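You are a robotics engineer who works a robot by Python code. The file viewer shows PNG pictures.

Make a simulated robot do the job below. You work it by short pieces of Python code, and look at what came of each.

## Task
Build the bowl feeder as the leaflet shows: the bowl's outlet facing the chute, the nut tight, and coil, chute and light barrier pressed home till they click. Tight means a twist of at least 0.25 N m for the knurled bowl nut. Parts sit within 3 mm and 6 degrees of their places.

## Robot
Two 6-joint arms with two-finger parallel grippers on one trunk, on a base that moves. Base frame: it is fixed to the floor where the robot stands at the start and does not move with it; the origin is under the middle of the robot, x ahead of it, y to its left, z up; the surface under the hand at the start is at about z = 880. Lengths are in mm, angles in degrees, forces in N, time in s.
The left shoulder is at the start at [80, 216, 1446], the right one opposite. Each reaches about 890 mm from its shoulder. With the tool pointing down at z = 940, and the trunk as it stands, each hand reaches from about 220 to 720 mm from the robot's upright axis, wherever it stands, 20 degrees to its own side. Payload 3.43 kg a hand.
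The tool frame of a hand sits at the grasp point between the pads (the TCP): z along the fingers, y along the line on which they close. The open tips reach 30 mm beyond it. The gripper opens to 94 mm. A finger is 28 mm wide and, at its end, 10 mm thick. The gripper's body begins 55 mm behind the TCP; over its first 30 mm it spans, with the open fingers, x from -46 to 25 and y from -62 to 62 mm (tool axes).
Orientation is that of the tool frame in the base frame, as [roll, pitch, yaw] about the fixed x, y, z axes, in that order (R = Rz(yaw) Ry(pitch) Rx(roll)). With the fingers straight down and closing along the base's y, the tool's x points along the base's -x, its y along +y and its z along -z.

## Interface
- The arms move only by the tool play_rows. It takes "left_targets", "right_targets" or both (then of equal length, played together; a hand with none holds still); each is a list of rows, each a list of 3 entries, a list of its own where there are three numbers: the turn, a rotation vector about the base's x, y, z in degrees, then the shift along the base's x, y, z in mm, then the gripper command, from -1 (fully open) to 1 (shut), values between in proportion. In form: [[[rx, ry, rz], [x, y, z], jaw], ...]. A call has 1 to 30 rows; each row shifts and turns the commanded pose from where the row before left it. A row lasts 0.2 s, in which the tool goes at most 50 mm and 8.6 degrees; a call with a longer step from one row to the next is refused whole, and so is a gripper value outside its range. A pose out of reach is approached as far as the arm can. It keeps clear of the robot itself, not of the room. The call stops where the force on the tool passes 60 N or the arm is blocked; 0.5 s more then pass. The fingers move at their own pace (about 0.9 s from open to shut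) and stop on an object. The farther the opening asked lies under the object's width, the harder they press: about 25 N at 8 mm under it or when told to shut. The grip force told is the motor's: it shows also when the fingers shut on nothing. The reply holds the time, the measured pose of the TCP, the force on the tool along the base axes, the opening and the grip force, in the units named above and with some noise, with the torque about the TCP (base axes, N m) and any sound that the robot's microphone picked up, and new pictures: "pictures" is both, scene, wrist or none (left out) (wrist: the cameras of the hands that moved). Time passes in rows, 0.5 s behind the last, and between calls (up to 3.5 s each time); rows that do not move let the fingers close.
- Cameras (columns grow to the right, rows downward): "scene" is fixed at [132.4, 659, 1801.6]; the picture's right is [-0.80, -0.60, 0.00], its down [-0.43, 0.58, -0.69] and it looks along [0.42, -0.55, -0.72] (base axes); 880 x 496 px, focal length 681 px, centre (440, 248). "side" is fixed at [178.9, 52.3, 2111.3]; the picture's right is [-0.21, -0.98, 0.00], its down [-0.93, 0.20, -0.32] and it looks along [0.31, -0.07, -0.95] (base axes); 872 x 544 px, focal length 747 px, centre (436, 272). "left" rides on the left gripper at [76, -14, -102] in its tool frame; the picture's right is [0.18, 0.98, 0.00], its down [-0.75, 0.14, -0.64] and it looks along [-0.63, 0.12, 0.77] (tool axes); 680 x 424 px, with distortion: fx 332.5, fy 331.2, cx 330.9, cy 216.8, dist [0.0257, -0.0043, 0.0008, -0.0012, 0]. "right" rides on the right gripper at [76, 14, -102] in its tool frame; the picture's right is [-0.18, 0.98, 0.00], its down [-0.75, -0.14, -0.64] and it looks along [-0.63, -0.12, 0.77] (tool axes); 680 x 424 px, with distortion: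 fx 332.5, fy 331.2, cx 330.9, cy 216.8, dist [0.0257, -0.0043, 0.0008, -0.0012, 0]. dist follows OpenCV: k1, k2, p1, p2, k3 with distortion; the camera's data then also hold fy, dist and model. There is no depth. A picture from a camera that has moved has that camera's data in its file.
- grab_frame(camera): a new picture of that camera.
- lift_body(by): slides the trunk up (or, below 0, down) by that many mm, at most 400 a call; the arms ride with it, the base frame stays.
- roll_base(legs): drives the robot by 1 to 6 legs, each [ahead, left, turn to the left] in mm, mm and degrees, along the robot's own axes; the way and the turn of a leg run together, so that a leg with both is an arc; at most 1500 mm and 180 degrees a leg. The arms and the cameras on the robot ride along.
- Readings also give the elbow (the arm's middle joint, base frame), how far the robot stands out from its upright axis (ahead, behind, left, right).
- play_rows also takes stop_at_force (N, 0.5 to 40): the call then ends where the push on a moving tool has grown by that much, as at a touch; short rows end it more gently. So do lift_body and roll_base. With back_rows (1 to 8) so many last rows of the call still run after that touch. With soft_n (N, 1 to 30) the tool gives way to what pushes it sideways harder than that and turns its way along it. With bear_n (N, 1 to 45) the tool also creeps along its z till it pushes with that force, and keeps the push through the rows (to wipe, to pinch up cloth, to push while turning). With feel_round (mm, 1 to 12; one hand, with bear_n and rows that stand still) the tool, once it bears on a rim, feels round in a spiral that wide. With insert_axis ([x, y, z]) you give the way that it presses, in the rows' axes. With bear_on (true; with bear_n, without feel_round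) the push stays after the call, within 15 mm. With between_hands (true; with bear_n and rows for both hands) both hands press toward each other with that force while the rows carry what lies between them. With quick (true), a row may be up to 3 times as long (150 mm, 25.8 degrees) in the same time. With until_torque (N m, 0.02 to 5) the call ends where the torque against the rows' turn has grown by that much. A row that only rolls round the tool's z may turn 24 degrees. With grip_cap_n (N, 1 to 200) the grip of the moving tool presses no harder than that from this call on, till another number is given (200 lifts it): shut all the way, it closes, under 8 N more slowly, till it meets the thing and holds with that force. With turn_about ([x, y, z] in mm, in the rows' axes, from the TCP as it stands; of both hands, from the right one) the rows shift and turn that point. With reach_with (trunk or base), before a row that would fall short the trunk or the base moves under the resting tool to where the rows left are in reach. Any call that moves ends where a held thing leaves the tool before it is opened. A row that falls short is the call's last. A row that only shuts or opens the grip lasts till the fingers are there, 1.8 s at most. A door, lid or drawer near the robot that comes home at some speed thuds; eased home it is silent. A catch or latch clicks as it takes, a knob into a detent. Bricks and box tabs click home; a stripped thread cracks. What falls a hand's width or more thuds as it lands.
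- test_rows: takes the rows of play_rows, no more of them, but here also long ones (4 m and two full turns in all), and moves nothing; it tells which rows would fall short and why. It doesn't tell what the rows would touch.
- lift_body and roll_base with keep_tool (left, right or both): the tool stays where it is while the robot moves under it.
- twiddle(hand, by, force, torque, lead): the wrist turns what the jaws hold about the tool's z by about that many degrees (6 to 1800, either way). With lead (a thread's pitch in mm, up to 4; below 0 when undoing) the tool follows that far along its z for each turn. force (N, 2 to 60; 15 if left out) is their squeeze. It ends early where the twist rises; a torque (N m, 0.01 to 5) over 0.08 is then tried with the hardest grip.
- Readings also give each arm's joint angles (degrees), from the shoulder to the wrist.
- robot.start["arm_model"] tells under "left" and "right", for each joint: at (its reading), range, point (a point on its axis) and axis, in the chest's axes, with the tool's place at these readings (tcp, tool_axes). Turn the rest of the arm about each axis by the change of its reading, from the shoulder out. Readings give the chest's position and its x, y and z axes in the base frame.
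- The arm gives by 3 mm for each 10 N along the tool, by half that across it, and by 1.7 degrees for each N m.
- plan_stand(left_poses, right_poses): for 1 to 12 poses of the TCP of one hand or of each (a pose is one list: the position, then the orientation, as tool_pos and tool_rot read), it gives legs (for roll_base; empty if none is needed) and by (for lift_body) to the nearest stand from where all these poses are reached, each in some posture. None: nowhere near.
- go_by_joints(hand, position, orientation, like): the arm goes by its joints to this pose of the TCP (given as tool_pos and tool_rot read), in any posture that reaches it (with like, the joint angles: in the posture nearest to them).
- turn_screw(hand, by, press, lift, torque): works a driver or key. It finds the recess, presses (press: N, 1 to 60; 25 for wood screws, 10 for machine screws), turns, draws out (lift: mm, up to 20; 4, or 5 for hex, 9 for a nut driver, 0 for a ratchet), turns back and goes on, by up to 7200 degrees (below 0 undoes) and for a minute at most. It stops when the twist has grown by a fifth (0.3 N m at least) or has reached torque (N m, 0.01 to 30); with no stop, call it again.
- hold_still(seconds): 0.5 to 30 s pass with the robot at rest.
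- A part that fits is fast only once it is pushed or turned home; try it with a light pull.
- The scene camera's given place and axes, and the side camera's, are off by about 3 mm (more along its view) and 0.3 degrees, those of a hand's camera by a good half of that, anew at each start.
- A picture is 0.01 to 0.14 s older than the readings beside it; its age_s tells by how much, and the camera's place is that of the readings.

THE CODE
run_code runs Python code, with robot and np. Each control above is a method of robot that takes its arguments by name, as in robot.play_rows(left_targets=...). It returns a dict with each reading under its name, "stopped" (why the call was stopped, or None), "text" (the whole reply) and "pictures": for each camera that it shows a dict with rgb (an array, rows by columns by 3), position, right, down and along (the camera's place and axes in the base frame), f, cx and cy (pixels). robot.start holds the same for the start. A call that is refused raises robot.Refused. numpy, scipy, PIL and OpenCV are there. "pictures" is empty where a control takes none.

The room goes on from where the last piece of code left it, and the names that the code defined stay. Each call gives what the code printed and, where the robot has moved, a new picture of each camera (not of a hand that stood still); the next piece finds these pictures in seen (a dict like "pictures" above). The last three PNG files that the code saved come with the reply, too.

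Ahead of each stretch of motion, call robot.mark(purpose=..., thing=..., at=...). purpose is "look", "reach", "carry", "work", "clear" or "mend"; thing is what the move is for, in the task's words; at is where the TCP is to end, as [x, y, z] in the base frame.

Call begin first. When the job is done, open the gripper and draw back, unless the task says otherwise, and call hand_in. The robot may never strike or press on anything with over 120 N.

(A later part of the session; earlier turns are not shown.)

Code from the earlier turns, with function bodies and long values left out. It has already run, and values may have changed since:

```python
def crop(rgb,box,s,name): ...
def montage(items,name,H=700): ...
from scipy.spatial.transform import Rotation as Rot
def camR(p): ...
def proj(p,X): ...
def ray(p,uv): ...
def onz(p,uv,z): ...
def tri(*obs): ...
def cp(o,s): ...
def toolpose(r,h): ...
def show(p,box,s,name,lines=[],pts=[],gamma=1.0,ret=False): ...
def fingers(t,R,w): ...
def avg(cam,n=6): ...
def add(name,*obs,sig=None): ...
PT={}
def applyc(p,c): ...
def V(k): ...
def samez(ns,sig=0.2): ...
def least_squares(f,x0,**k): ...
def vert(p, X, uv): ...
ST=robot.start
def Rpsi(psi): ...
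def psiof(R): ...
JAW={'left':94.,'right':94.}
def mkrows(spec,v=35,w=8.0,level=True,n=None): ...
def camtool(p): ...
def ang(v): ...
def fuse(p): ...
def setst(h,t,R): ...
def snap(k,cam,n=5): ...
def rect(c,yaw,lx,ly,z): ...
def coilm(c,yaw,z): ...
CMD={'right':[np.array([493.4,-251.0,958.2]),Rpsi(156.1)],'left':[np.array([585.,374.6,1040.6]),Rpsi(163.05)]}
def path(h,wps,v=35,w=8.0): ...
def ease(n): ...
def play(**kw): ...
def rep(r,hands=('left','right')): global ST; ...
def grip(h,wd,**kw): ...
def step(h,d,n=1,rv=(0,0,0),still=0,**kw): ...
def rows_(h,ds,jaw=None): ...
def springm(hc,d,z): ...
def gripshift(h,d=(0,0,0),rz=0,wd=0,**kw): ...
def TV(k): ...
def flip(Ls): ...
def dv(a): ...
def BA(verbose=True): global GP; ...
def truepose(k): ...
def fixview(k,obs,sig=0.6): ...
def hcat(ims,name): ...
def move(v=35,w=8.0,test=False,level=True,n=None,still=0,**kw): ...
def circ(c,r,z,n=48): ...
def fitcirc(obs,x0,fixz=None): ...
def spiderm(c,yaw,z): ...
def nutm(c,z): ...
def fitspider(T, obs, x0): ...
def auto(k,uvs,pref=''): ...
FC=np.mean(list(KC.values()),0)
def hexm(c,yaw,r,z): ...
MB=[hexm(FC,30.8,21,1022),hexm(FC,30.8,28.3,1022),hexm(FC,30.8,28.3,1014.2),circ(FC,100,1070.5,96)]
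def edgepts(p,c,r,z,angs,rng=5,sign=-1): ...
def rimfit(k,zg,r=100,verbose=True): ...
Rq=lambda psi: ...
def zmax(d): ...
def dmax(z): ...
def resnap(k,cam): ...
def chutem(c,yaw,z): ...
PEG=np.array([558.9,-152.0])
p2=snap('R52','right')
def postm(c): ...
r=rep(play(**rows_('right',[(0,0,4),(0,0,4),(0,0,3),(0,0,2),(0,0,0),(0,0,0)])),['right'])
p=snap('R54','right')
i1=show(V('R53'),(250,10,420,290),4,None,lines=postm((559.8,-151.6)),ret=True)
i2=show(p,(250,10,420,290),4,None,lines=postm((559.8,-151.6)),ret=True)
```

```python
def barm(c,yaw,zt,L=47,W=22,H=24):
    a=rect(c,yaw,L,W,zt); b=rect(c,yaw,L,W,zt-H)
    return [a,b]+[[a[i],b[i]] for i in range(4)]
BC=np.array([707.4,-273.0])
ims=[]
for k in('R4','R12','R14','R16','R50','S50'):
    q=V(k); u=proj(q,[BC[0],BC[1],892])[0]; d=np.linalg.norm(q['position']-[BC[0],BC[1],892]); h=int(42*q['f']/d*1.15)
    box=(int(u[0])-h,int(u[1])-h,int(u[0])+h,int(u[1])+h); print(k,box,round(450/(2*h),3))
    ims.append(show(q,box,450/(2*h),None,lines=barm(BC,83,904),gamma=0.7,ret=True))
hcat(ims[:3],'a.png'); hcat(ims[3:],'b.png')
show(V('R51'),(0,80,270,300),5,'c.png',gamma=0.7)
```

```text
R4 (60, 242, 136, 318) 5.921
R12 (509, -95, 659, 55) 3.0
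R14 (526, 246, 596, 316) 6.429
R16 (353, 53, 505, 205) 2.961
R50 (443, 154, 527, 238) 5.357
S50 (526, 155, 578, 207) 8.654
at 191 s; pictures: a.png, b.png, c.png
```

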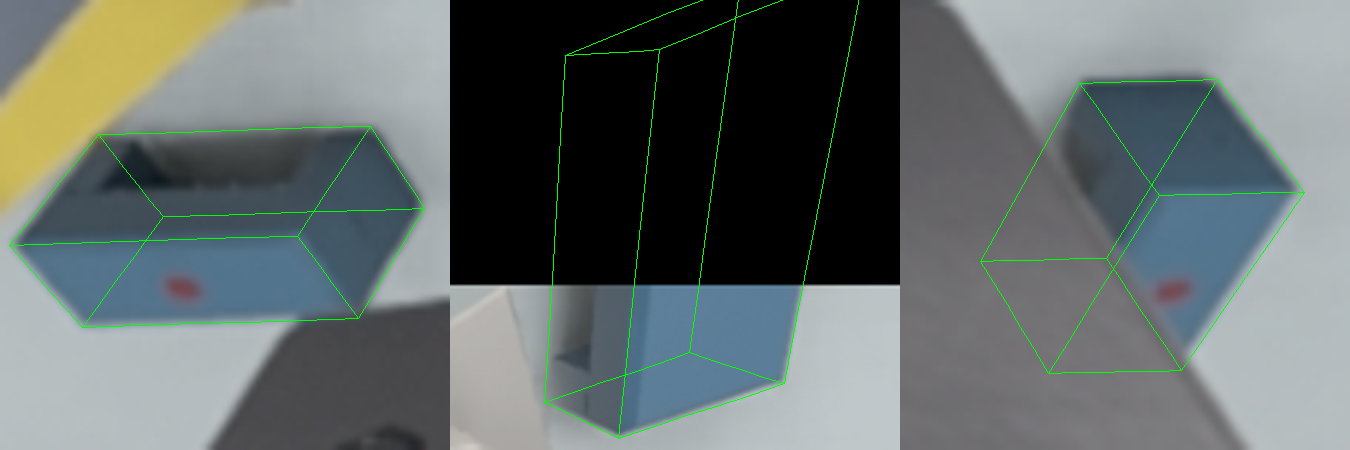

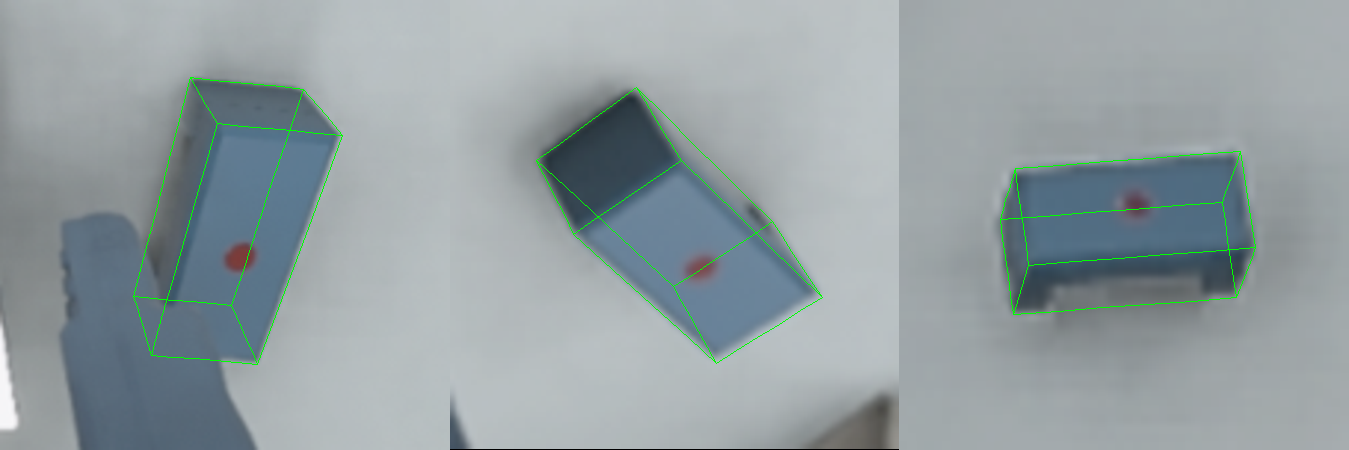

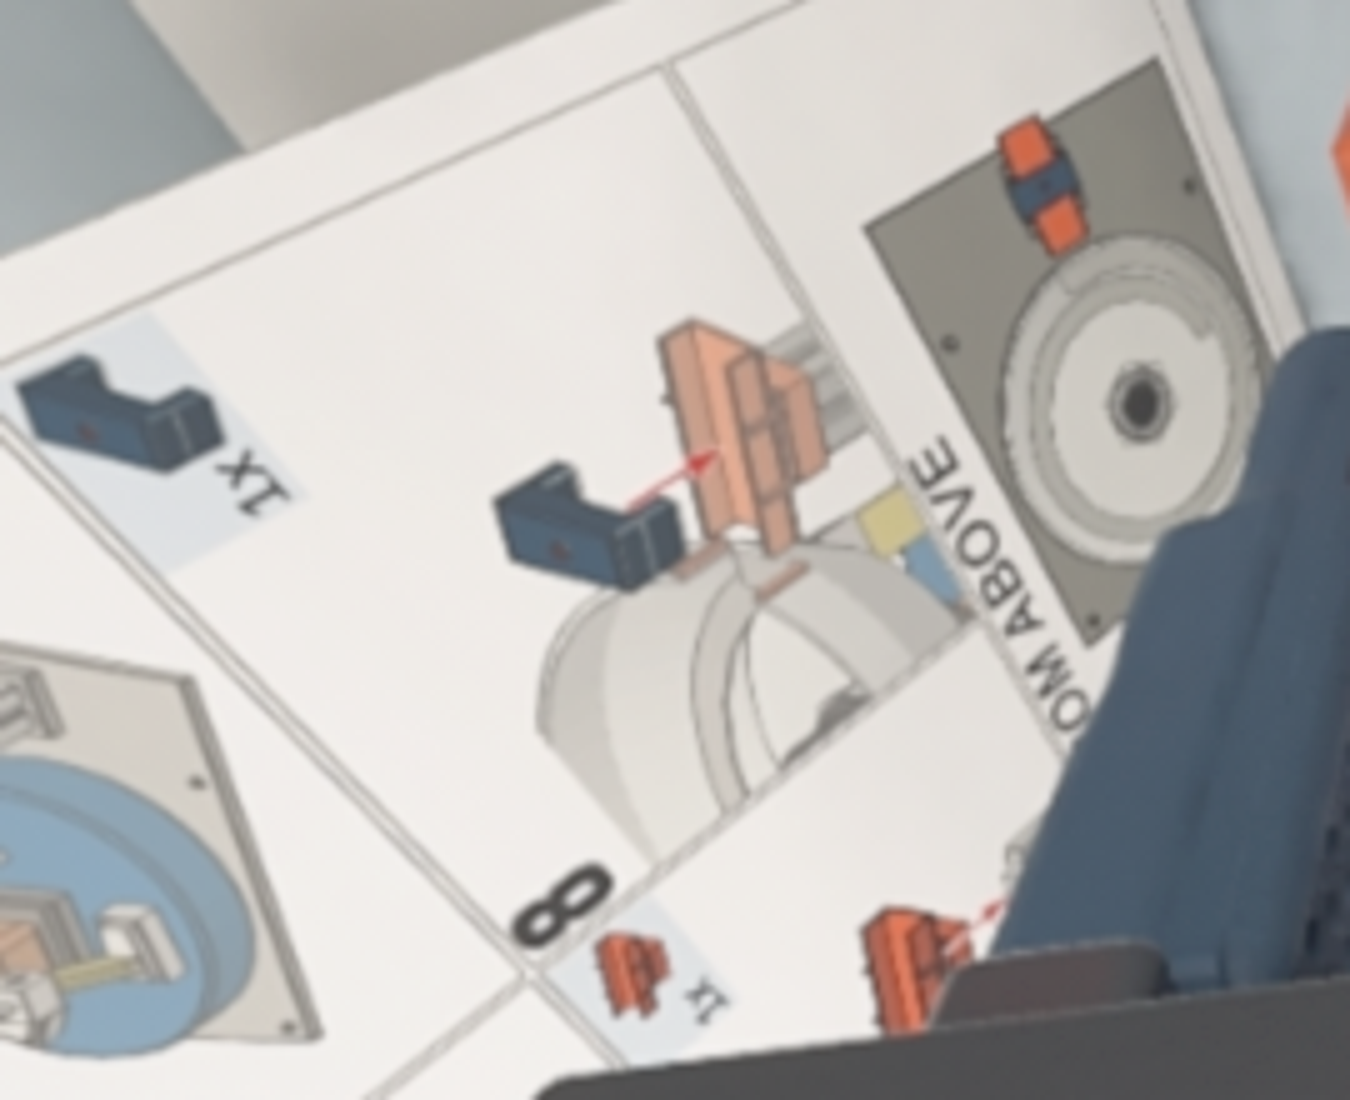

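```python
CMD['right'][0]=CMD['right'][0]-np.array([1.5,4.2,-0.4])
robot.mark(purpose='clear',thing='chute',at=[566,-162,1098])
r=gripshift('right',(0,-0.7,-3),wd=68)
CHC=CMD['right'][0].copy(); print(CHC)
p=snap('R55','right')
wp=[((566,-160,1098),271,68),((620,-215,1085),240,70),((700,-268,990),178,70),((707.4,-273,946),173,70)]
move(right=wp+[((707.4,-273,914),173,70)],test=True)
if r['right_width']>60:
    robot.mark(purpose='reach',thing='light barrier',at=[707.4,-273,914])
    r=move(right=wp)
    p=snap('R56','right'); snap('S56','side'); snap('C56','scene')
    show(p,(170,0,570,280),3.4,'a.png',lines=barm(BC,83,904),gamma=0.8)
```

```text
t 191.4 stopped None {'left_mean force': [-0.08, 0.07, -0.04], 'right_mean force': [0.26, -0.16, -0.31]} chest [142.3, -328.6, 1504.7]
  right [ 558.1 -151.1 1075.7] psi 270.9 tilt [0.4  0.01] dev [-0.8  1.2 -0.8] F [-0.1, -0.3, -0.5] T [0.0, -0.04, 0.02] w 68.0 g 0.1
[ 558.9 -152.3 1076.5]
R55 pose [ 557.68 -150.95 1076.79] 271.0 [ 0.43 -0.01]
21 every row is in reach
t 194.7 stopped stopped in row 10 (right hand): the force on the tool passed its limit at 62 N (the readings are from after the stop); the commanded pose is now the measured one {'stops so far': '1, the hardest at 62 N', 'stopped in row 10 (right hand)': 'the force on the tool passed its limit at 62 N (the readings are from after the stop); the commanded pose is now the measured one'} chest [139.1, -327.6, 1503.5]
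  right [ 601.  -219.4 1084.6] psi 234.5 tilt [-4.62  1.09] dev [0. 0. 0.] F [-10.4, 0.2, 3.0] T [0.08, 0.25, 0.33] w 85.1 g 4.3
R56 pose [ 601.41 -218.66 1084.97] 234.52 [-4.6   1.03]
at 195 s; hardest force stop 62 N; pictures: scene, right, left, side, a.png
```

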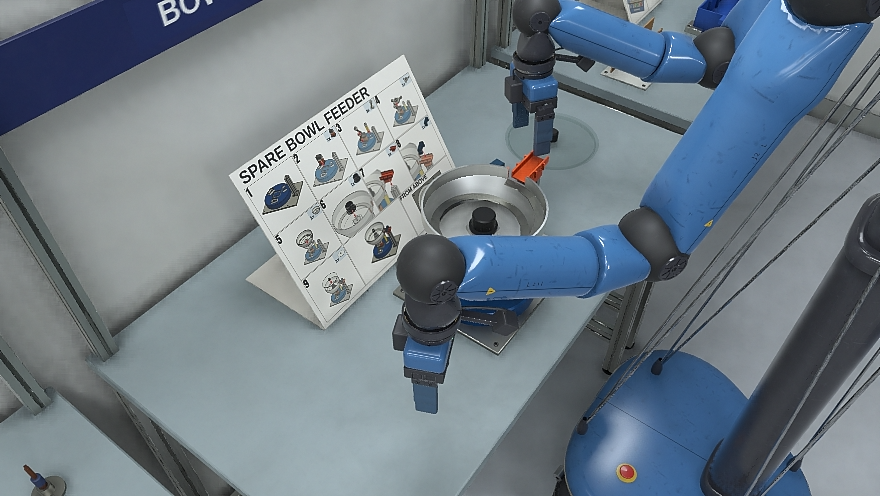

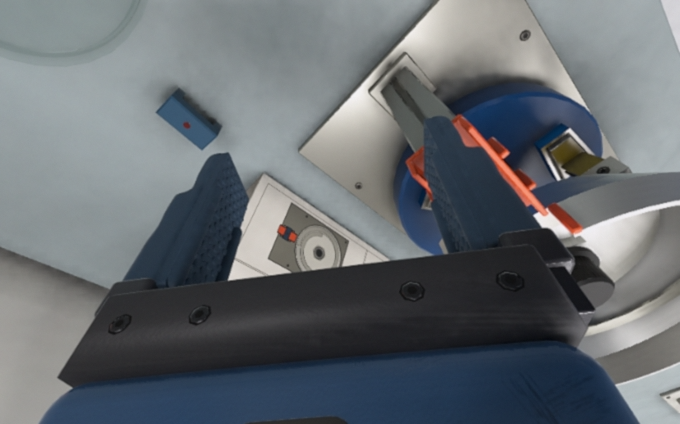

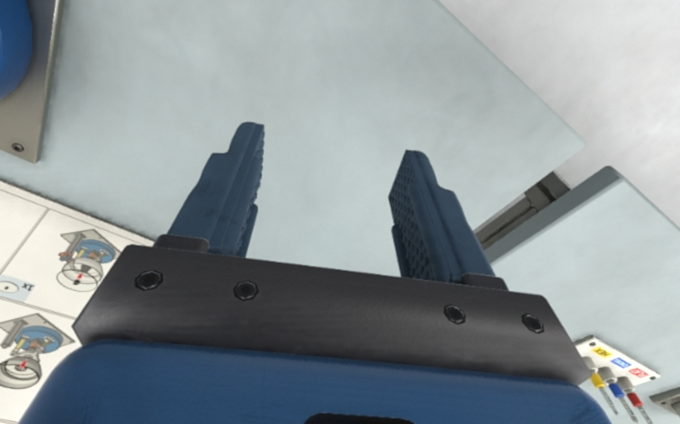

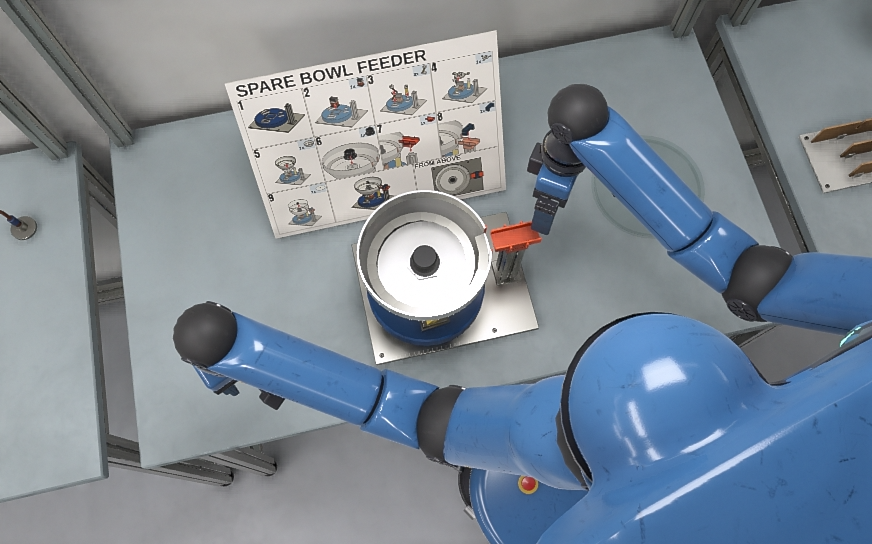

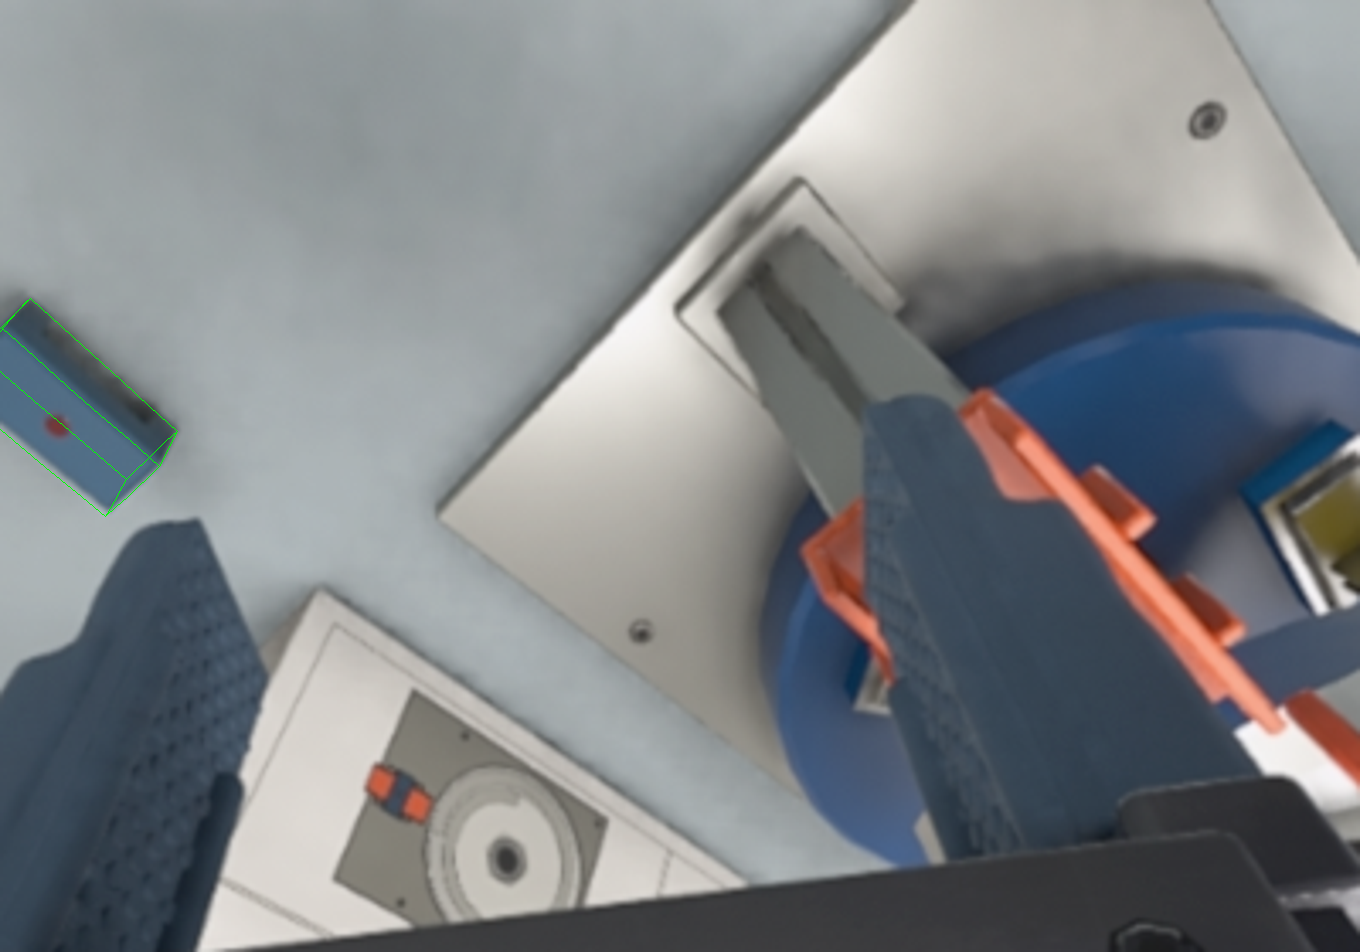

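```python
t,R=truepose('R56')
def fingers(t,R,w,z=30):
    L=[]
    for s in(-1,1):
        P=np.array([[-14,s*w/2,z],[14,s*w/2,z],[14,s*(w/2+10),z],[-14,s*(w/2+10),z],[-14,s*w/2,z]]); L.append(t+P@R.T)
    return L
F=fingers(t,R,85.1); print(F)
show(V('R56'),(380,90,600,260),6,'a.png',lines=chutem((559.5,-152),271,1031.3)+F)
i1=show(V('S50'),(340,180,580,370),3,None,lines=MB,pts=[PT[k] for k in('plate0','plate1')],ret=True); i2=show(V('S56'),(340,180,580,370),3,None,lines=MB+chutem((561.4,-152.9),271,1031),pts=[PT[k] for k in('plate0','plate1')],ret=True)
hcat([i1,i2],'b.png')
i1=show(V('S56'),(475,195,565,275),8,None,lines=chutem((561.4,-152.9),271,1031),ret=True); i2=show(V('C56'),(490,125,570,205),8,None,lines=chutem((561.4,-152.9),271,1031),ret=True)
hcat([i1,i2],'c.png')
print(ST['text'])
```

```text
[array([[ 641.62, -231.43, 1051.4 ],
       [ 625.37, -254.22, 1052.29],
       [ 633.48, -260.03, 1051.53],
       [ 649.72, -237.24, 1050.64],
       [ 641.62, -231.43, 1051.4 ]]), array([[ 572.64, -182.02, 1057.85],
       [ 556.39, -204.81, 1058.74],
       [ 548.29, -199.  , 1059.5 ],
       [ 564.53, -176.21, 1058.61],
       [ 572.64, -182.02, 1057.85]])]
time: 194.7
left_tool_pos: [443.1, 272.6, 1047.7]
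left_tool_rot: [-179.6, 0.0, -154.8]
left_contact_force: [0.2, 0.5, 0.3]
left_torque: [-0.01, 0.0, -0.02]
left_width: 61.5
left_grasp_force: 0.0
left_joint angles: [60.0, 16.6, 0.0, 95.5, 0.2, -112.3, -34.8]
left_elbow: [289.4, 6.3, 1170.1]
right_tool_pos: [601.0, -219.4, 1084.6]
right_tool_rot: [175.6, -1.8, -125.5]
right_contact_force: [-10.4, 0.2, 3.0]
right_torque: [0.08, 0.25, 0.33]
right_width: 85.1
right_grasp_force: 4.3
right_joint angles: [-38.9, 28.4, 0.0, 83.8, 4.1, -115.1, -13.9]
right_elbow: [380.1, -415.4, 1204.0]
right joints allow a turn about the tool's z of: [180.0, -150.0]
trunk travel left (down, up): [-836.0, 4.0]
robot x, y, heading: [142.4, -327.5, -0.1]
stands out: [534.0, 392.0, 656.0, 380.0]
chest position: [139.1, -327.6, 1503.5]
chest axes: [[1.0, 0.0001, 0.002], [-0.0001, 1.0, -0.0001], [-0.002, 0.0001, 1.0]]
stops so far: 1, the hardest at 62 N
stopped in row 10 (right hand): the force on the tool passed its limit at 62 N (the readings are from after the stop); the commanded pose is now the measured one
at 195 s; pictures: a.png, b.png, c.png
```

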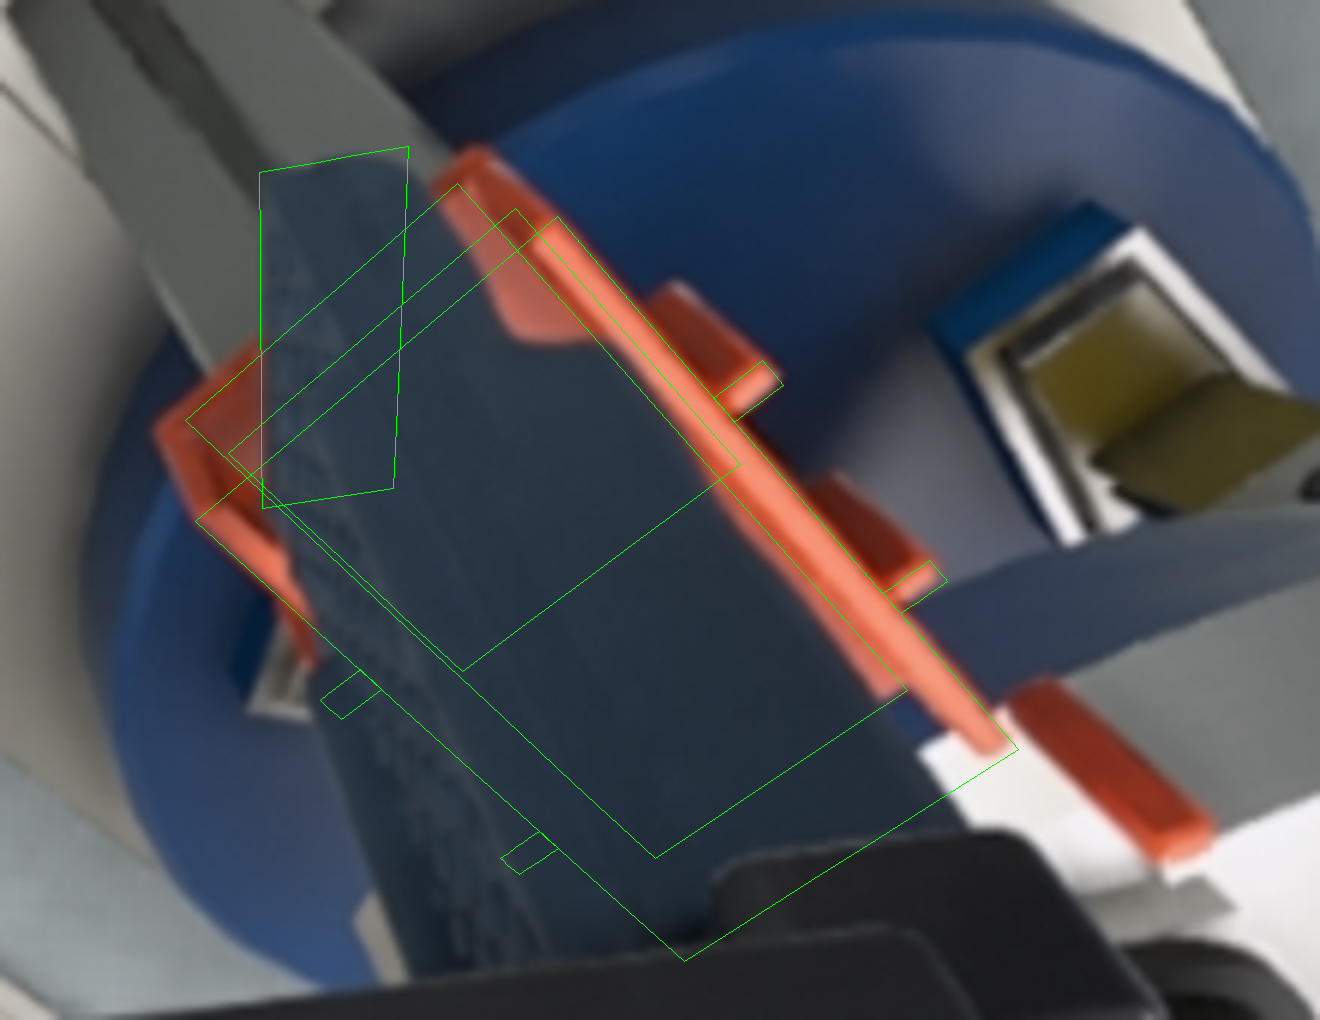

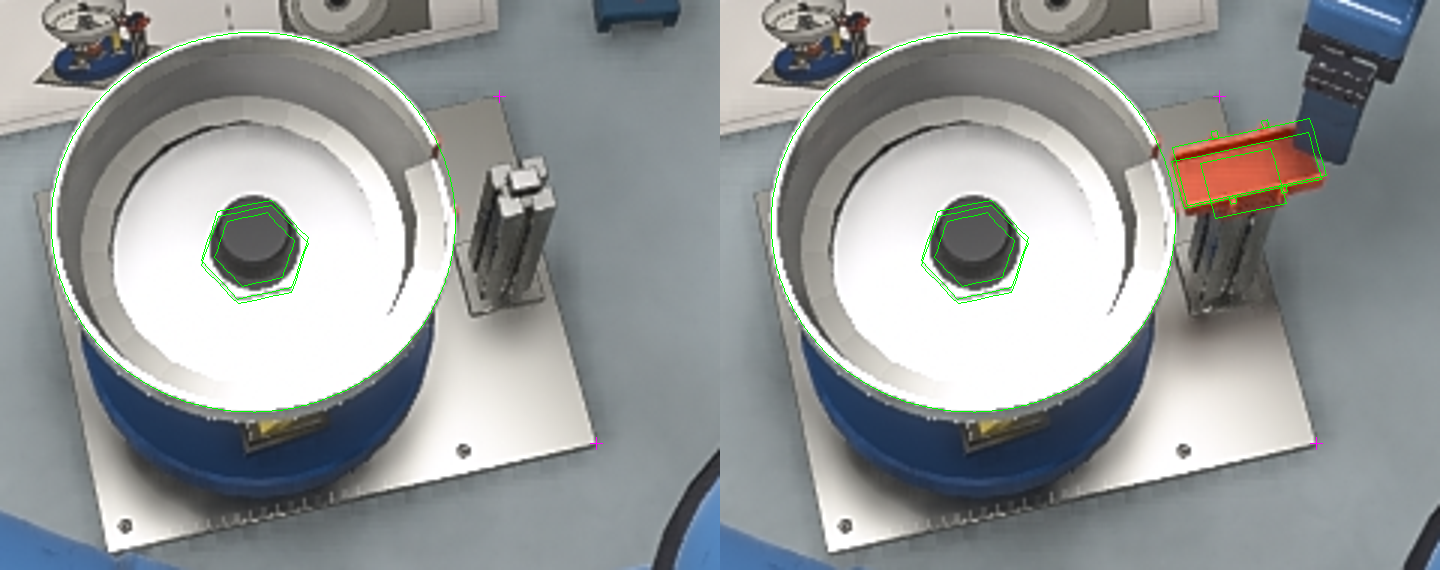

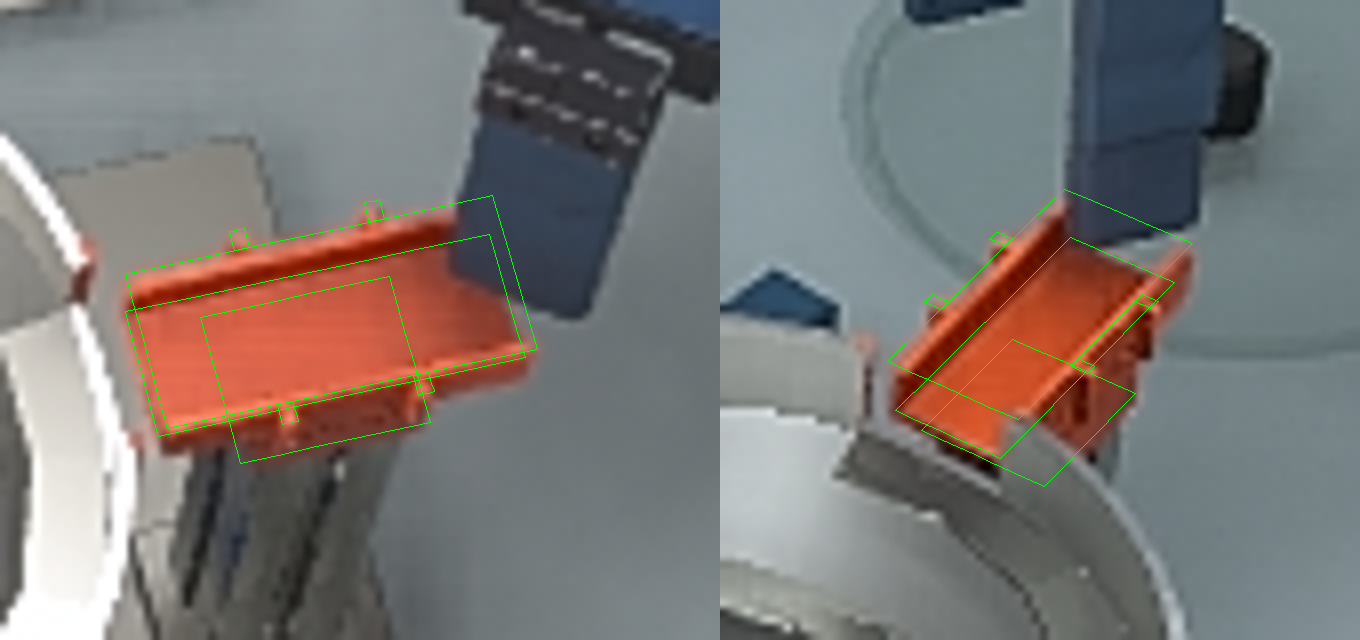

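```python
def handpts(w):
    P=[]
    for s in(-1,1):
        for z in np.linspace(-55,30,12):
            th=10 if z>12 else 22
            for x in np.linspace(-14,14,5):
                for y in(w/2,w/2+th): P.append([x,s*y,z])
    for x in np.linspace(-46,25,5):
        for y in np.linspace(-66,66,9):
            for z in(-55,-85,-120): P.append([x,y,z])
    for x in(60,85,110):
        for y in(-12,14,40):
            for z in(-88,-130): P.append([x,y,z])
    return np.array(P,float)
def dbox(P,c,yaw,lx,ly,z0,z1):
    Q=P-[c[0],c[1],(z0+z1)/2]; q=np.abs(np.c_[Q@dv(yaw),Q@dv(yaw+90),Q[:,2]])-[lx/2,ly/2,(z1-z0)/2]
    return np.linalg.norm(np.maximum(q,0),axis=1)+np.minimum(q.max(1),0)
def dcyl(P,c,r,z0,z1):
    q=np.c_[np.hypot(P[:,0]-c[0],P[:,1]-c[1])-r,np.abs(P[:,2]-(z0+z1)/2)-(z1-z0)/2]
    return np.linalg.norm(np.maximum(q,0),axis=1)+np.minimum(q.max(1),0)
def dleaf(P):
    o=np.array([714,-190,883.]); e1=np.array([705,230,883.])-o; e2=np.array([865,-188,1145.])-o
    a=np.clip((P-o)@e1/(e1@e1),0,1); b=np.clip((P-o)@e2/(e2@e2),0,1)
    return np.linalg.norm(P-o-a[:,None]*e1-b[:,None]*e2,axis=1)
CC=np.array([559.5,-152.])
OBS={'chute':lambda P:dbox(P,CC,271,72,40,1030,1062),'post':lambda P:dbox(P,CC,271,30,30,880,1030),'bowl':lambda P:dcyl(P,FC,101,880,1070.5),'leaf':dleaf,'plate':lambda P:dbox(P,(558,-40),1,220,285,880,890)}
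def clear(wp,extra=None,obs=None,**kw):
    rows=mkrows({'right':wp},**kw)['right_targets']; t,R=CMD['right']; t=t.copy()
    for i,(rv,dp,j) in enumerate(rows):
        m={}
        for f in(.33,.67,1):
            tt=t+f*np.array(dp); RR=Rot.from_rotvec(f*np.array(rv),degrees=True).as_matrix()@R
            H=handpts(47*(1-j)); H=H if extra is None else np.r_[H,extra]
            P=tt+H@RR.T
            for k,g in (obs or OBS).items(): m[k]=min(m.get(k,1e9),round(float(g(P).min())))
        t,R=tt,RR; print(i,t.round(0),round(psiof(R)),round(47*(1-j)),m)
JAW['right']=85
print(CMD['right'])
wp=[((598,-232,1088),234.5,85),((612,-262,1080),228,82),((695,-275,1000),180,70),((707.4,-273,946),173,70)]
clear(wp); move(right=wp,test=True)
```

```text
[array([ 601. , -219.4, 1084.6]), array([[-0.58, -0.81, -0.08],
       [-0.81,  0.58,  0.02],
       [ 0.03,  0.08, -1.  ]])]
0 [ 598. -230. 1088.] 234 85 {'chute': -3, 'post': 32, 'bowl': 64, 'leaf': 150, 'plate': 169}
1 [ 607. -256. 1083.] 231 83 {'chute': 8, 'post': 42, 'bowl': 79, 'leaf': 158, 'plate': 169}
2 [ 621. -265. 1074.] 223 80 {'chute': 24, 'post': 54, 'bowl': 97, 'leaf': 159, 'plate': 160}
3 [ 636. -269. 1064.] 215 78 {'chute': 29, 'post': 61, 'bowl': 103, 'leaf': 154, 'plate': 151}
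4 [ 650. -271. 1054.] 207 75 {'chute': 42, 'post': 68, 'bowl': 110, 'leaf': 137, 'plate': 141}
5 [ 664. -273. 1042.] 198 73 {'chute': 53, 'post': 74, 'bowl': 119, 'leaf': 115, 'plate': 130}
6 [ 678. -274. 1028.] 190 71 {'chute': 65, 'post': 85, 'bowl': 120, 'leaf': 93, 'plate': 118}
7 [ 689. -275. 1012.] 183 70 {'chute': 67, 'post': 100, 'bowl': 121, 'leaf': 73, 'plate': 105}
8 [ 698. -275.  990.] 178 70 {'chute': 48, 'post': 83, 'bowl': 123, 'leaf': 56, 'plate': 87}
9 [ 704. -274.  965.] 175 70 {'chute': 41, 'post': 67, 'bowl': 117, 'leaf': 40, 'plate': 70}
10 [ 707. -273.  950.] 173 70 {'chute': 40, 'post': 61, 'bowl': 114, 'leaf': 32, 'plate': 62}
11 [ 707. -273.  946.] 173 70 {'chute': 40, 'post': 60, 'bowl': 113, 'leaf': 30, 'plate': 60}
12 right hand would fall short: row 1 (row 1: joint 5 at its end (1 is at the shoulder); short by 7.0 mm and 0.0 degrees; another posture of the arm reaches the last pose; with reach_with the robot looks for a place from which the rows are in reach)
at 195 s; pictures: scene, side
```

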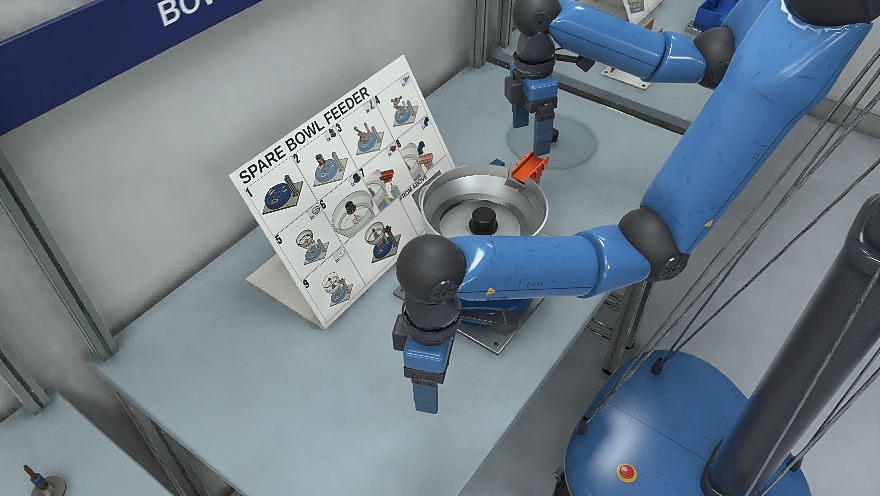

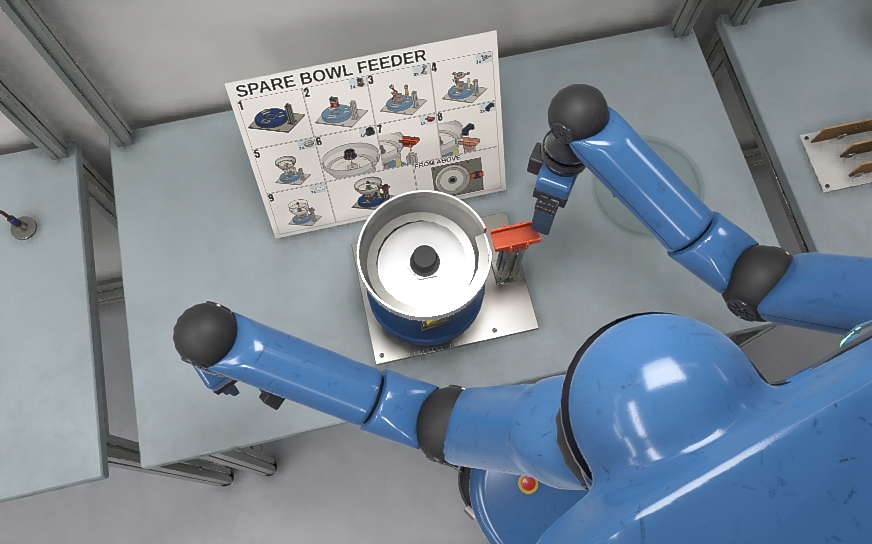

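```python
j=1-85/47
for rows in ([[[-0.4,-1.5,0],[-3,-7,0],j],[[-0.4,-1.5,0],[-1,-9,-1.5],j],[[-0.3,-1.6,0],[5,-12,-4],j]],
             [[[-0.4,-1.5,3],[-2,-5,0],j],[[-0.4,-1.5,3],[1,-7,-1],j],[[-0.3,-1.6,0],[5,-12,-3],j]]):
    print(robot.test_rows(right_targets=rows)['text'])
    t,R=CMD['right']
    for rv,dp,_ in rows:
        t=t+dp; R=Rot.from_rotvec(rv,degrees=True).as_matrix()@R; print(t,np.degrees(R[:2,2]),fingers(t,R,85)[1][[0,3]].round(1).tolist())
```

```text
every row is in reach
[ 598.  -226.4 1084.6] [-3.12  0.69] [[570.0, -189.9, 1056.5], [561.9, -184.1, 1057.0]]
[ 597.  -235.4 1083.1] [-1.63  0.29] [[569.7, -199.1, 1054.0], [561.6, -193.3, 1054.3]]
[ 602.  -247.4 1079.1] [-0.03 -0.01] [[575.6, -211.3, 1049.1], [567.4, -205.5, 1049.1]]
every row is in reach
[ 599.  -224.4 1084.6] [-3.17  0.49] [[569.1, -189.5, 1056.5], [560.7, -184.1, 1057.0]]
[ 600.  -231.4 1083.6] [-1.68 -0.04] [[569.1, -198.3, 1054.5], [560.4, -193.3, 1054.7]]
[ 605.  -243.4 1080.6] [-0.08 -0.34] [[574.9, -210.4, 1050.4], [566.2, -205.5, 1050.4]]
at 195 s; pictures: scene, side
```

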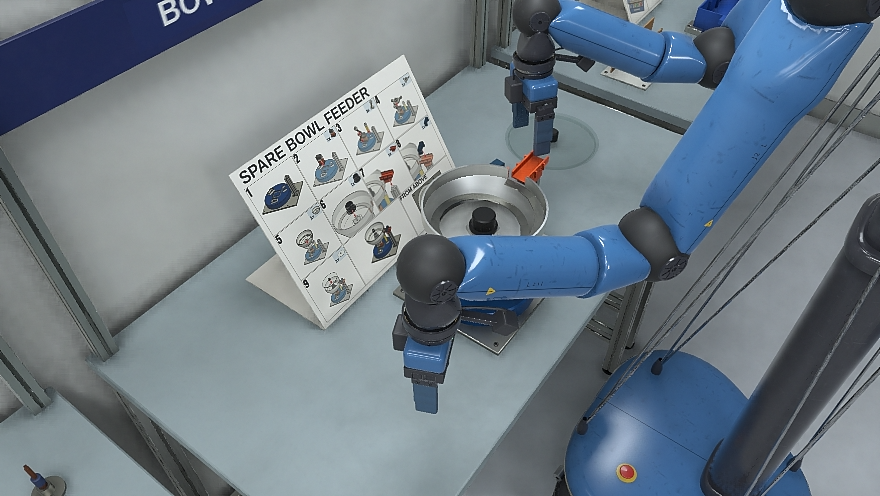

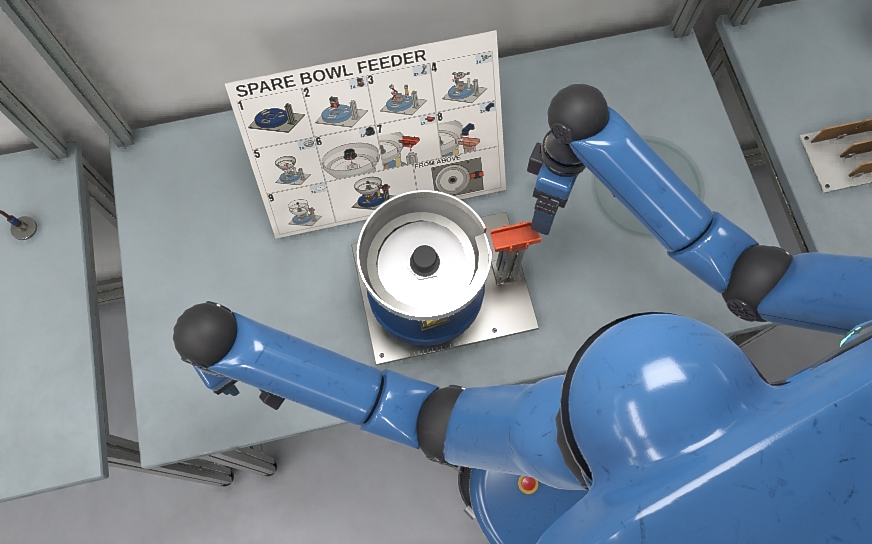

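```python
robot.mark(purpose='mend',thing='chute',at=[602,-247,1079])
r=rep(play(right_targets=[[[-0.4,-1.5,0],[-3,-7,0],j],[[-0.4,-1.5,0],[-1,-9,-1.5],j],[[-0.3,-1.6,0],[5,-12,-4],j]],stop_at_force=15),['right'])
if not r['stopped'] and np.linalg.norm(r['right_contact_force'])<3:
    wp=[((640,-272,1060),215,78),((695,-275,1000),180,70),((707.4,-273,946),173,70)]
    clear(wp); move(right=wp+[((707.4,-273,914),173,70)],test=True)
    robot.mark(purpose='reach',thing='light barrier',at=[707.4,-273,914])
    r=move(right=wp)
    p=snap('R57','right'); snap('S57','side'); snap('C57','scene')
    show(p,(170,0,570,280),3.4,'a.png',lines=barm(BC,83,904),gamma=0.8)
    i1=show(V('S57'),(475,195,565,275),8,None,lines=chutem((560,-152.5),271,1031),ret=True); i2=show(V('C57'),(490,125,570,205),8,None,lines=chutem((560,-152.5),271,1031),ret=True)
    hcat([i1,i2],'c.png')
```

```text
t 196.6 stopped None {'stops so far': '1, the hardest at 62 N'} chest [140.8, -328.8, 1503.2]
  right [ 605.2 -247.  1080.1] psi 233.8 tilt [ 0.84 -0.37] dev [3.2 0.4 1. ] F [0.2, 0.8, 0.4] T [-0.01, 0.0, 0.0] w 86.0 g 0.0
0 [ 607. -252. 1077.] 232 84 {'chute': 15, 'post': 44, 'bowl': 88, 'leaf': 156, 'plate': 159}
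1 [ 618. -261. 1073.] 227 82 {'chute': 17, 'post': 48, 'bowl': 91, 'leaf': 156, 'plate': 156}
2 [ 632. -270. 1065.] 219 79 {'chute': 24, 'post': 56, 'bowl': 97, 'leaf': 154, 'plate': 151}
3 [ 645. -272. 1057.] 212 77 {'chute': 39, 'post': 65, 'bowl': 105, 'leaf': 146, 'plate': 143}
4 [ 657. -273. 1047.] 204 75 {'chute': 49, 'post': 71, 'bowl': 113, 'leaf': 126, 'plate': 135}
5 [ 669. -274. 1037.] 197 73 {'chute': 59, 'post': 78, 'bowl': 119, 'leaf': 107, 'plate': 125}
6 [ 681. -275. 1024.] 189 71 {'chute': 65, 'post': 90, 'bowl': 119, 'leaf': 87, 'plate': 115}
7 [ 691. -275. 1009.] 183 70 {'chute': 63, 'post': 99, 'bowl': 121, 'leaf': 70, 'plate': 102}
8 [ 699. -275.  988.] 178 70 {'chute': 46, 'post': 80, 'bowl': 121, 'leaf': 55, 'plate': 85}
9 [ 704. -274.  964.] 175 70 {'chute': 41, 'post': 66, 'bowl': 116, 'leaf': 39, 'plate': 69}
10 [ 707. -273.  950.] 173 70 {'chute': 40, 'post': 61, 'bowl': 114, 'leaf': 32, 'plate': 62}
11 [ 707. -273.  946.] 173 70 {'chute': 40, 'post': 60, 'bowl': 113, 'leaf': 30, 'plate': 60}
13 every row is in reach
t 199.4 stopped None {'stops so far': '1, the hardest at 62 N'} chest [141.0, -329.2, 1503.2]
  right [ 710.  -273.3  945.4] psi 172.7 tilt [ 0.11 -0.72] dev [ 2.6 -0.3 -0.6] F [-1.0, -0.6, -0.3] T [0.02, -0.04, 0.0] w 69.9 g 0.0
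R57 pose [ 709.71 -273.09  945.32] 172.71 [ 0.18 -0.74]
at 199 s; pictures: scene, right, side, a.png, c.png
```

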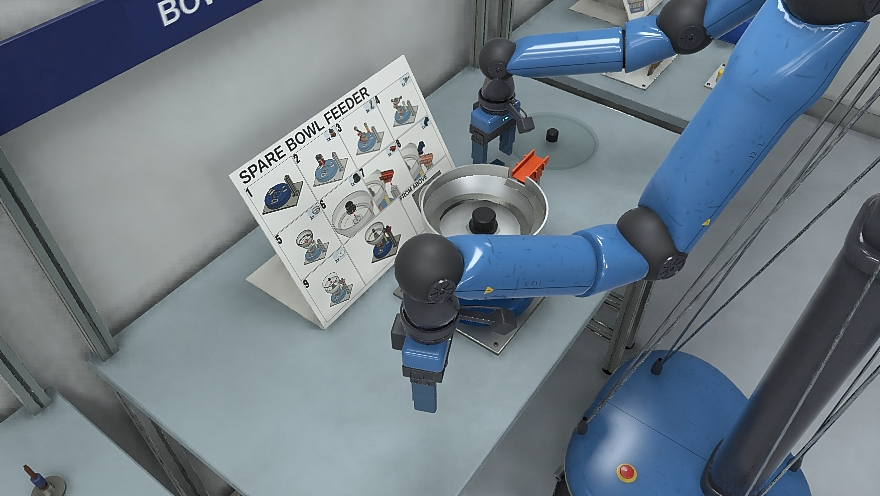

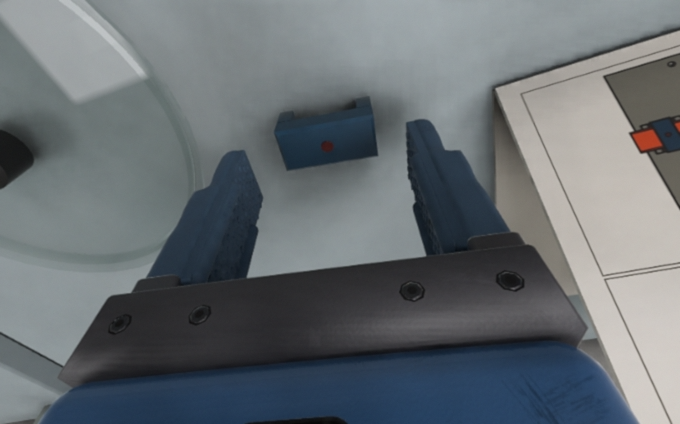

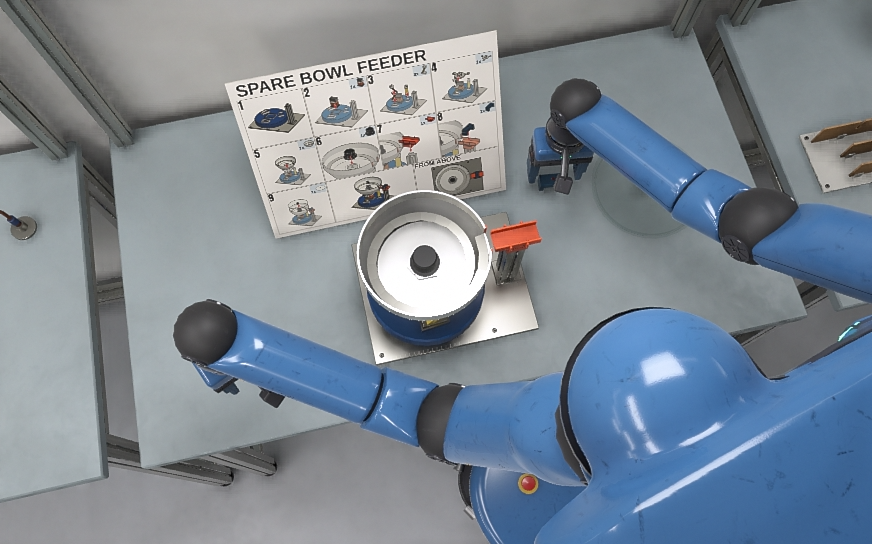

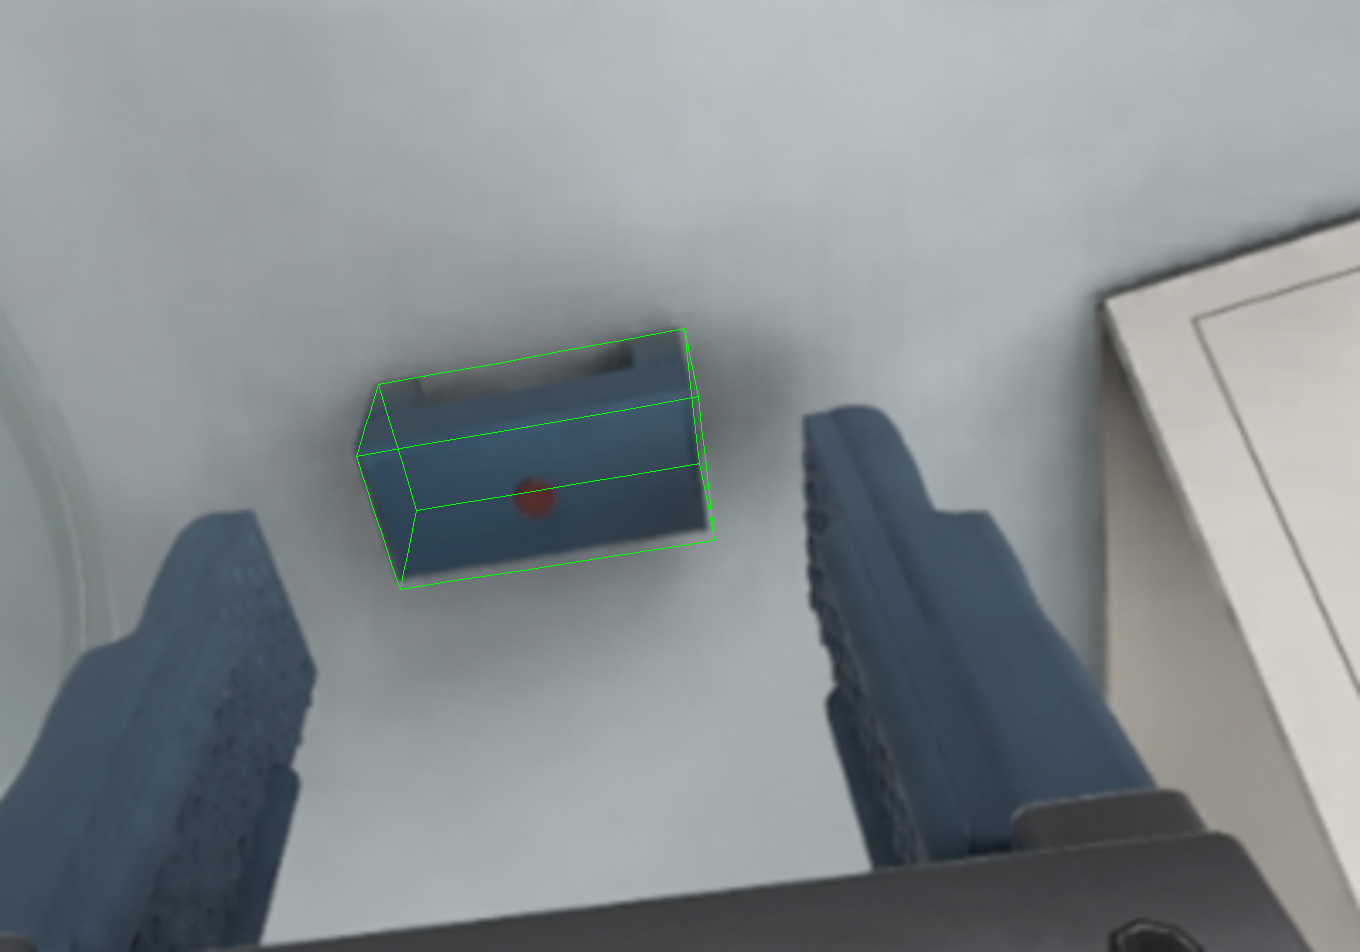

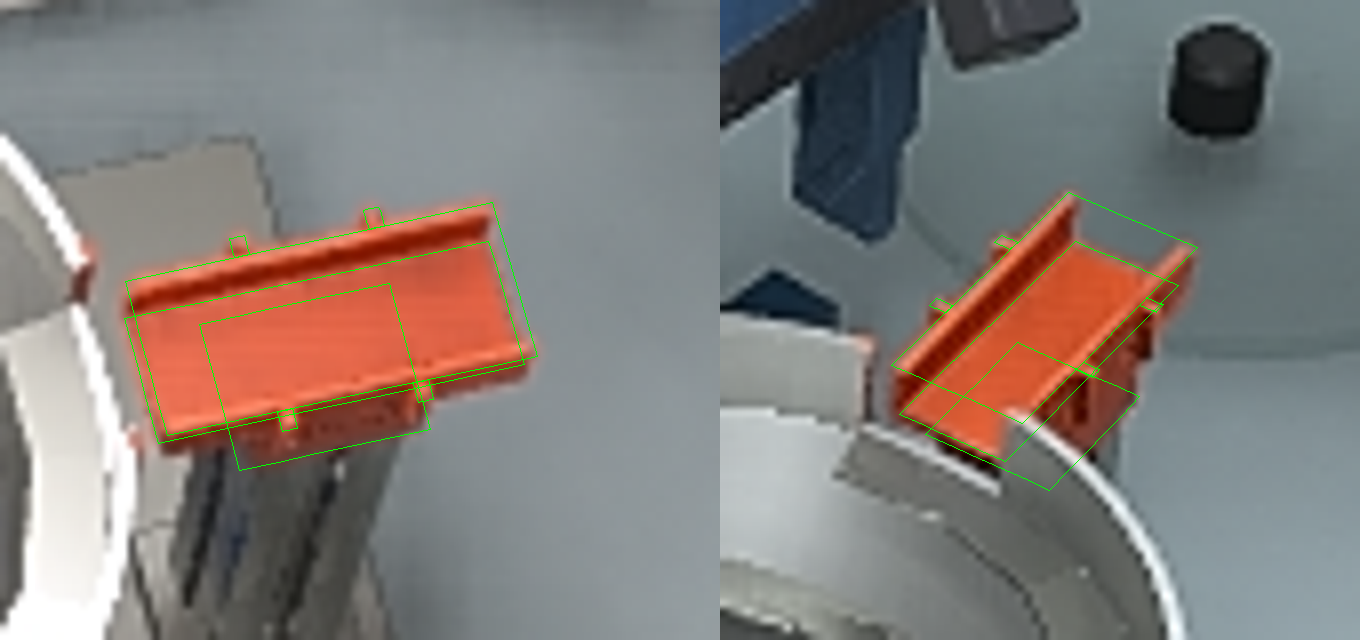

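```python
fr=[.2,.35,.3,.15]; ws=[68,64,60,57]
rows=[[[0.4*f,0.2*f,0.3*f],[-2.6*f,-0.2*f,-32.3*f],1-w/47] for f,w in zip(fr,ws)]
print(robot.test_rows(right_targets=rows)['text'])
r=rep(play(right_targets=rows+[[[0,0,0],[0,0,0],1.0]]),['right'])
p=snap('R58','right')
def barT(c,yaw,zt): return flip(barm(c,yaw,zt,46.5,22,24))
show(TV('R58'),(230,90,450,270),5,'a.png',lines=barT((0,0),90,-9.3),gamma=0.7)
```

```text
every row is in reach
t 201.6 stopped None {'stops so far': '1, the hardest at 62 N'} chest [141.0, -329.1, 1503.2]
  right [ 708.1 -273.4  913.7] psi 172.6 tilt [-0.06 -0.5 ] dev [ 3.3 -0.2  0. ] F [-0.2, 1.0, 1.0] T [0.08, -0.02, -0.01] w 46.2 g 24.8
R58 pose [ 708.04 -272.85  912.91] 172.6 [-0.1  -0.47]
at 202 s; pictures: scene, right, side, a.png
```

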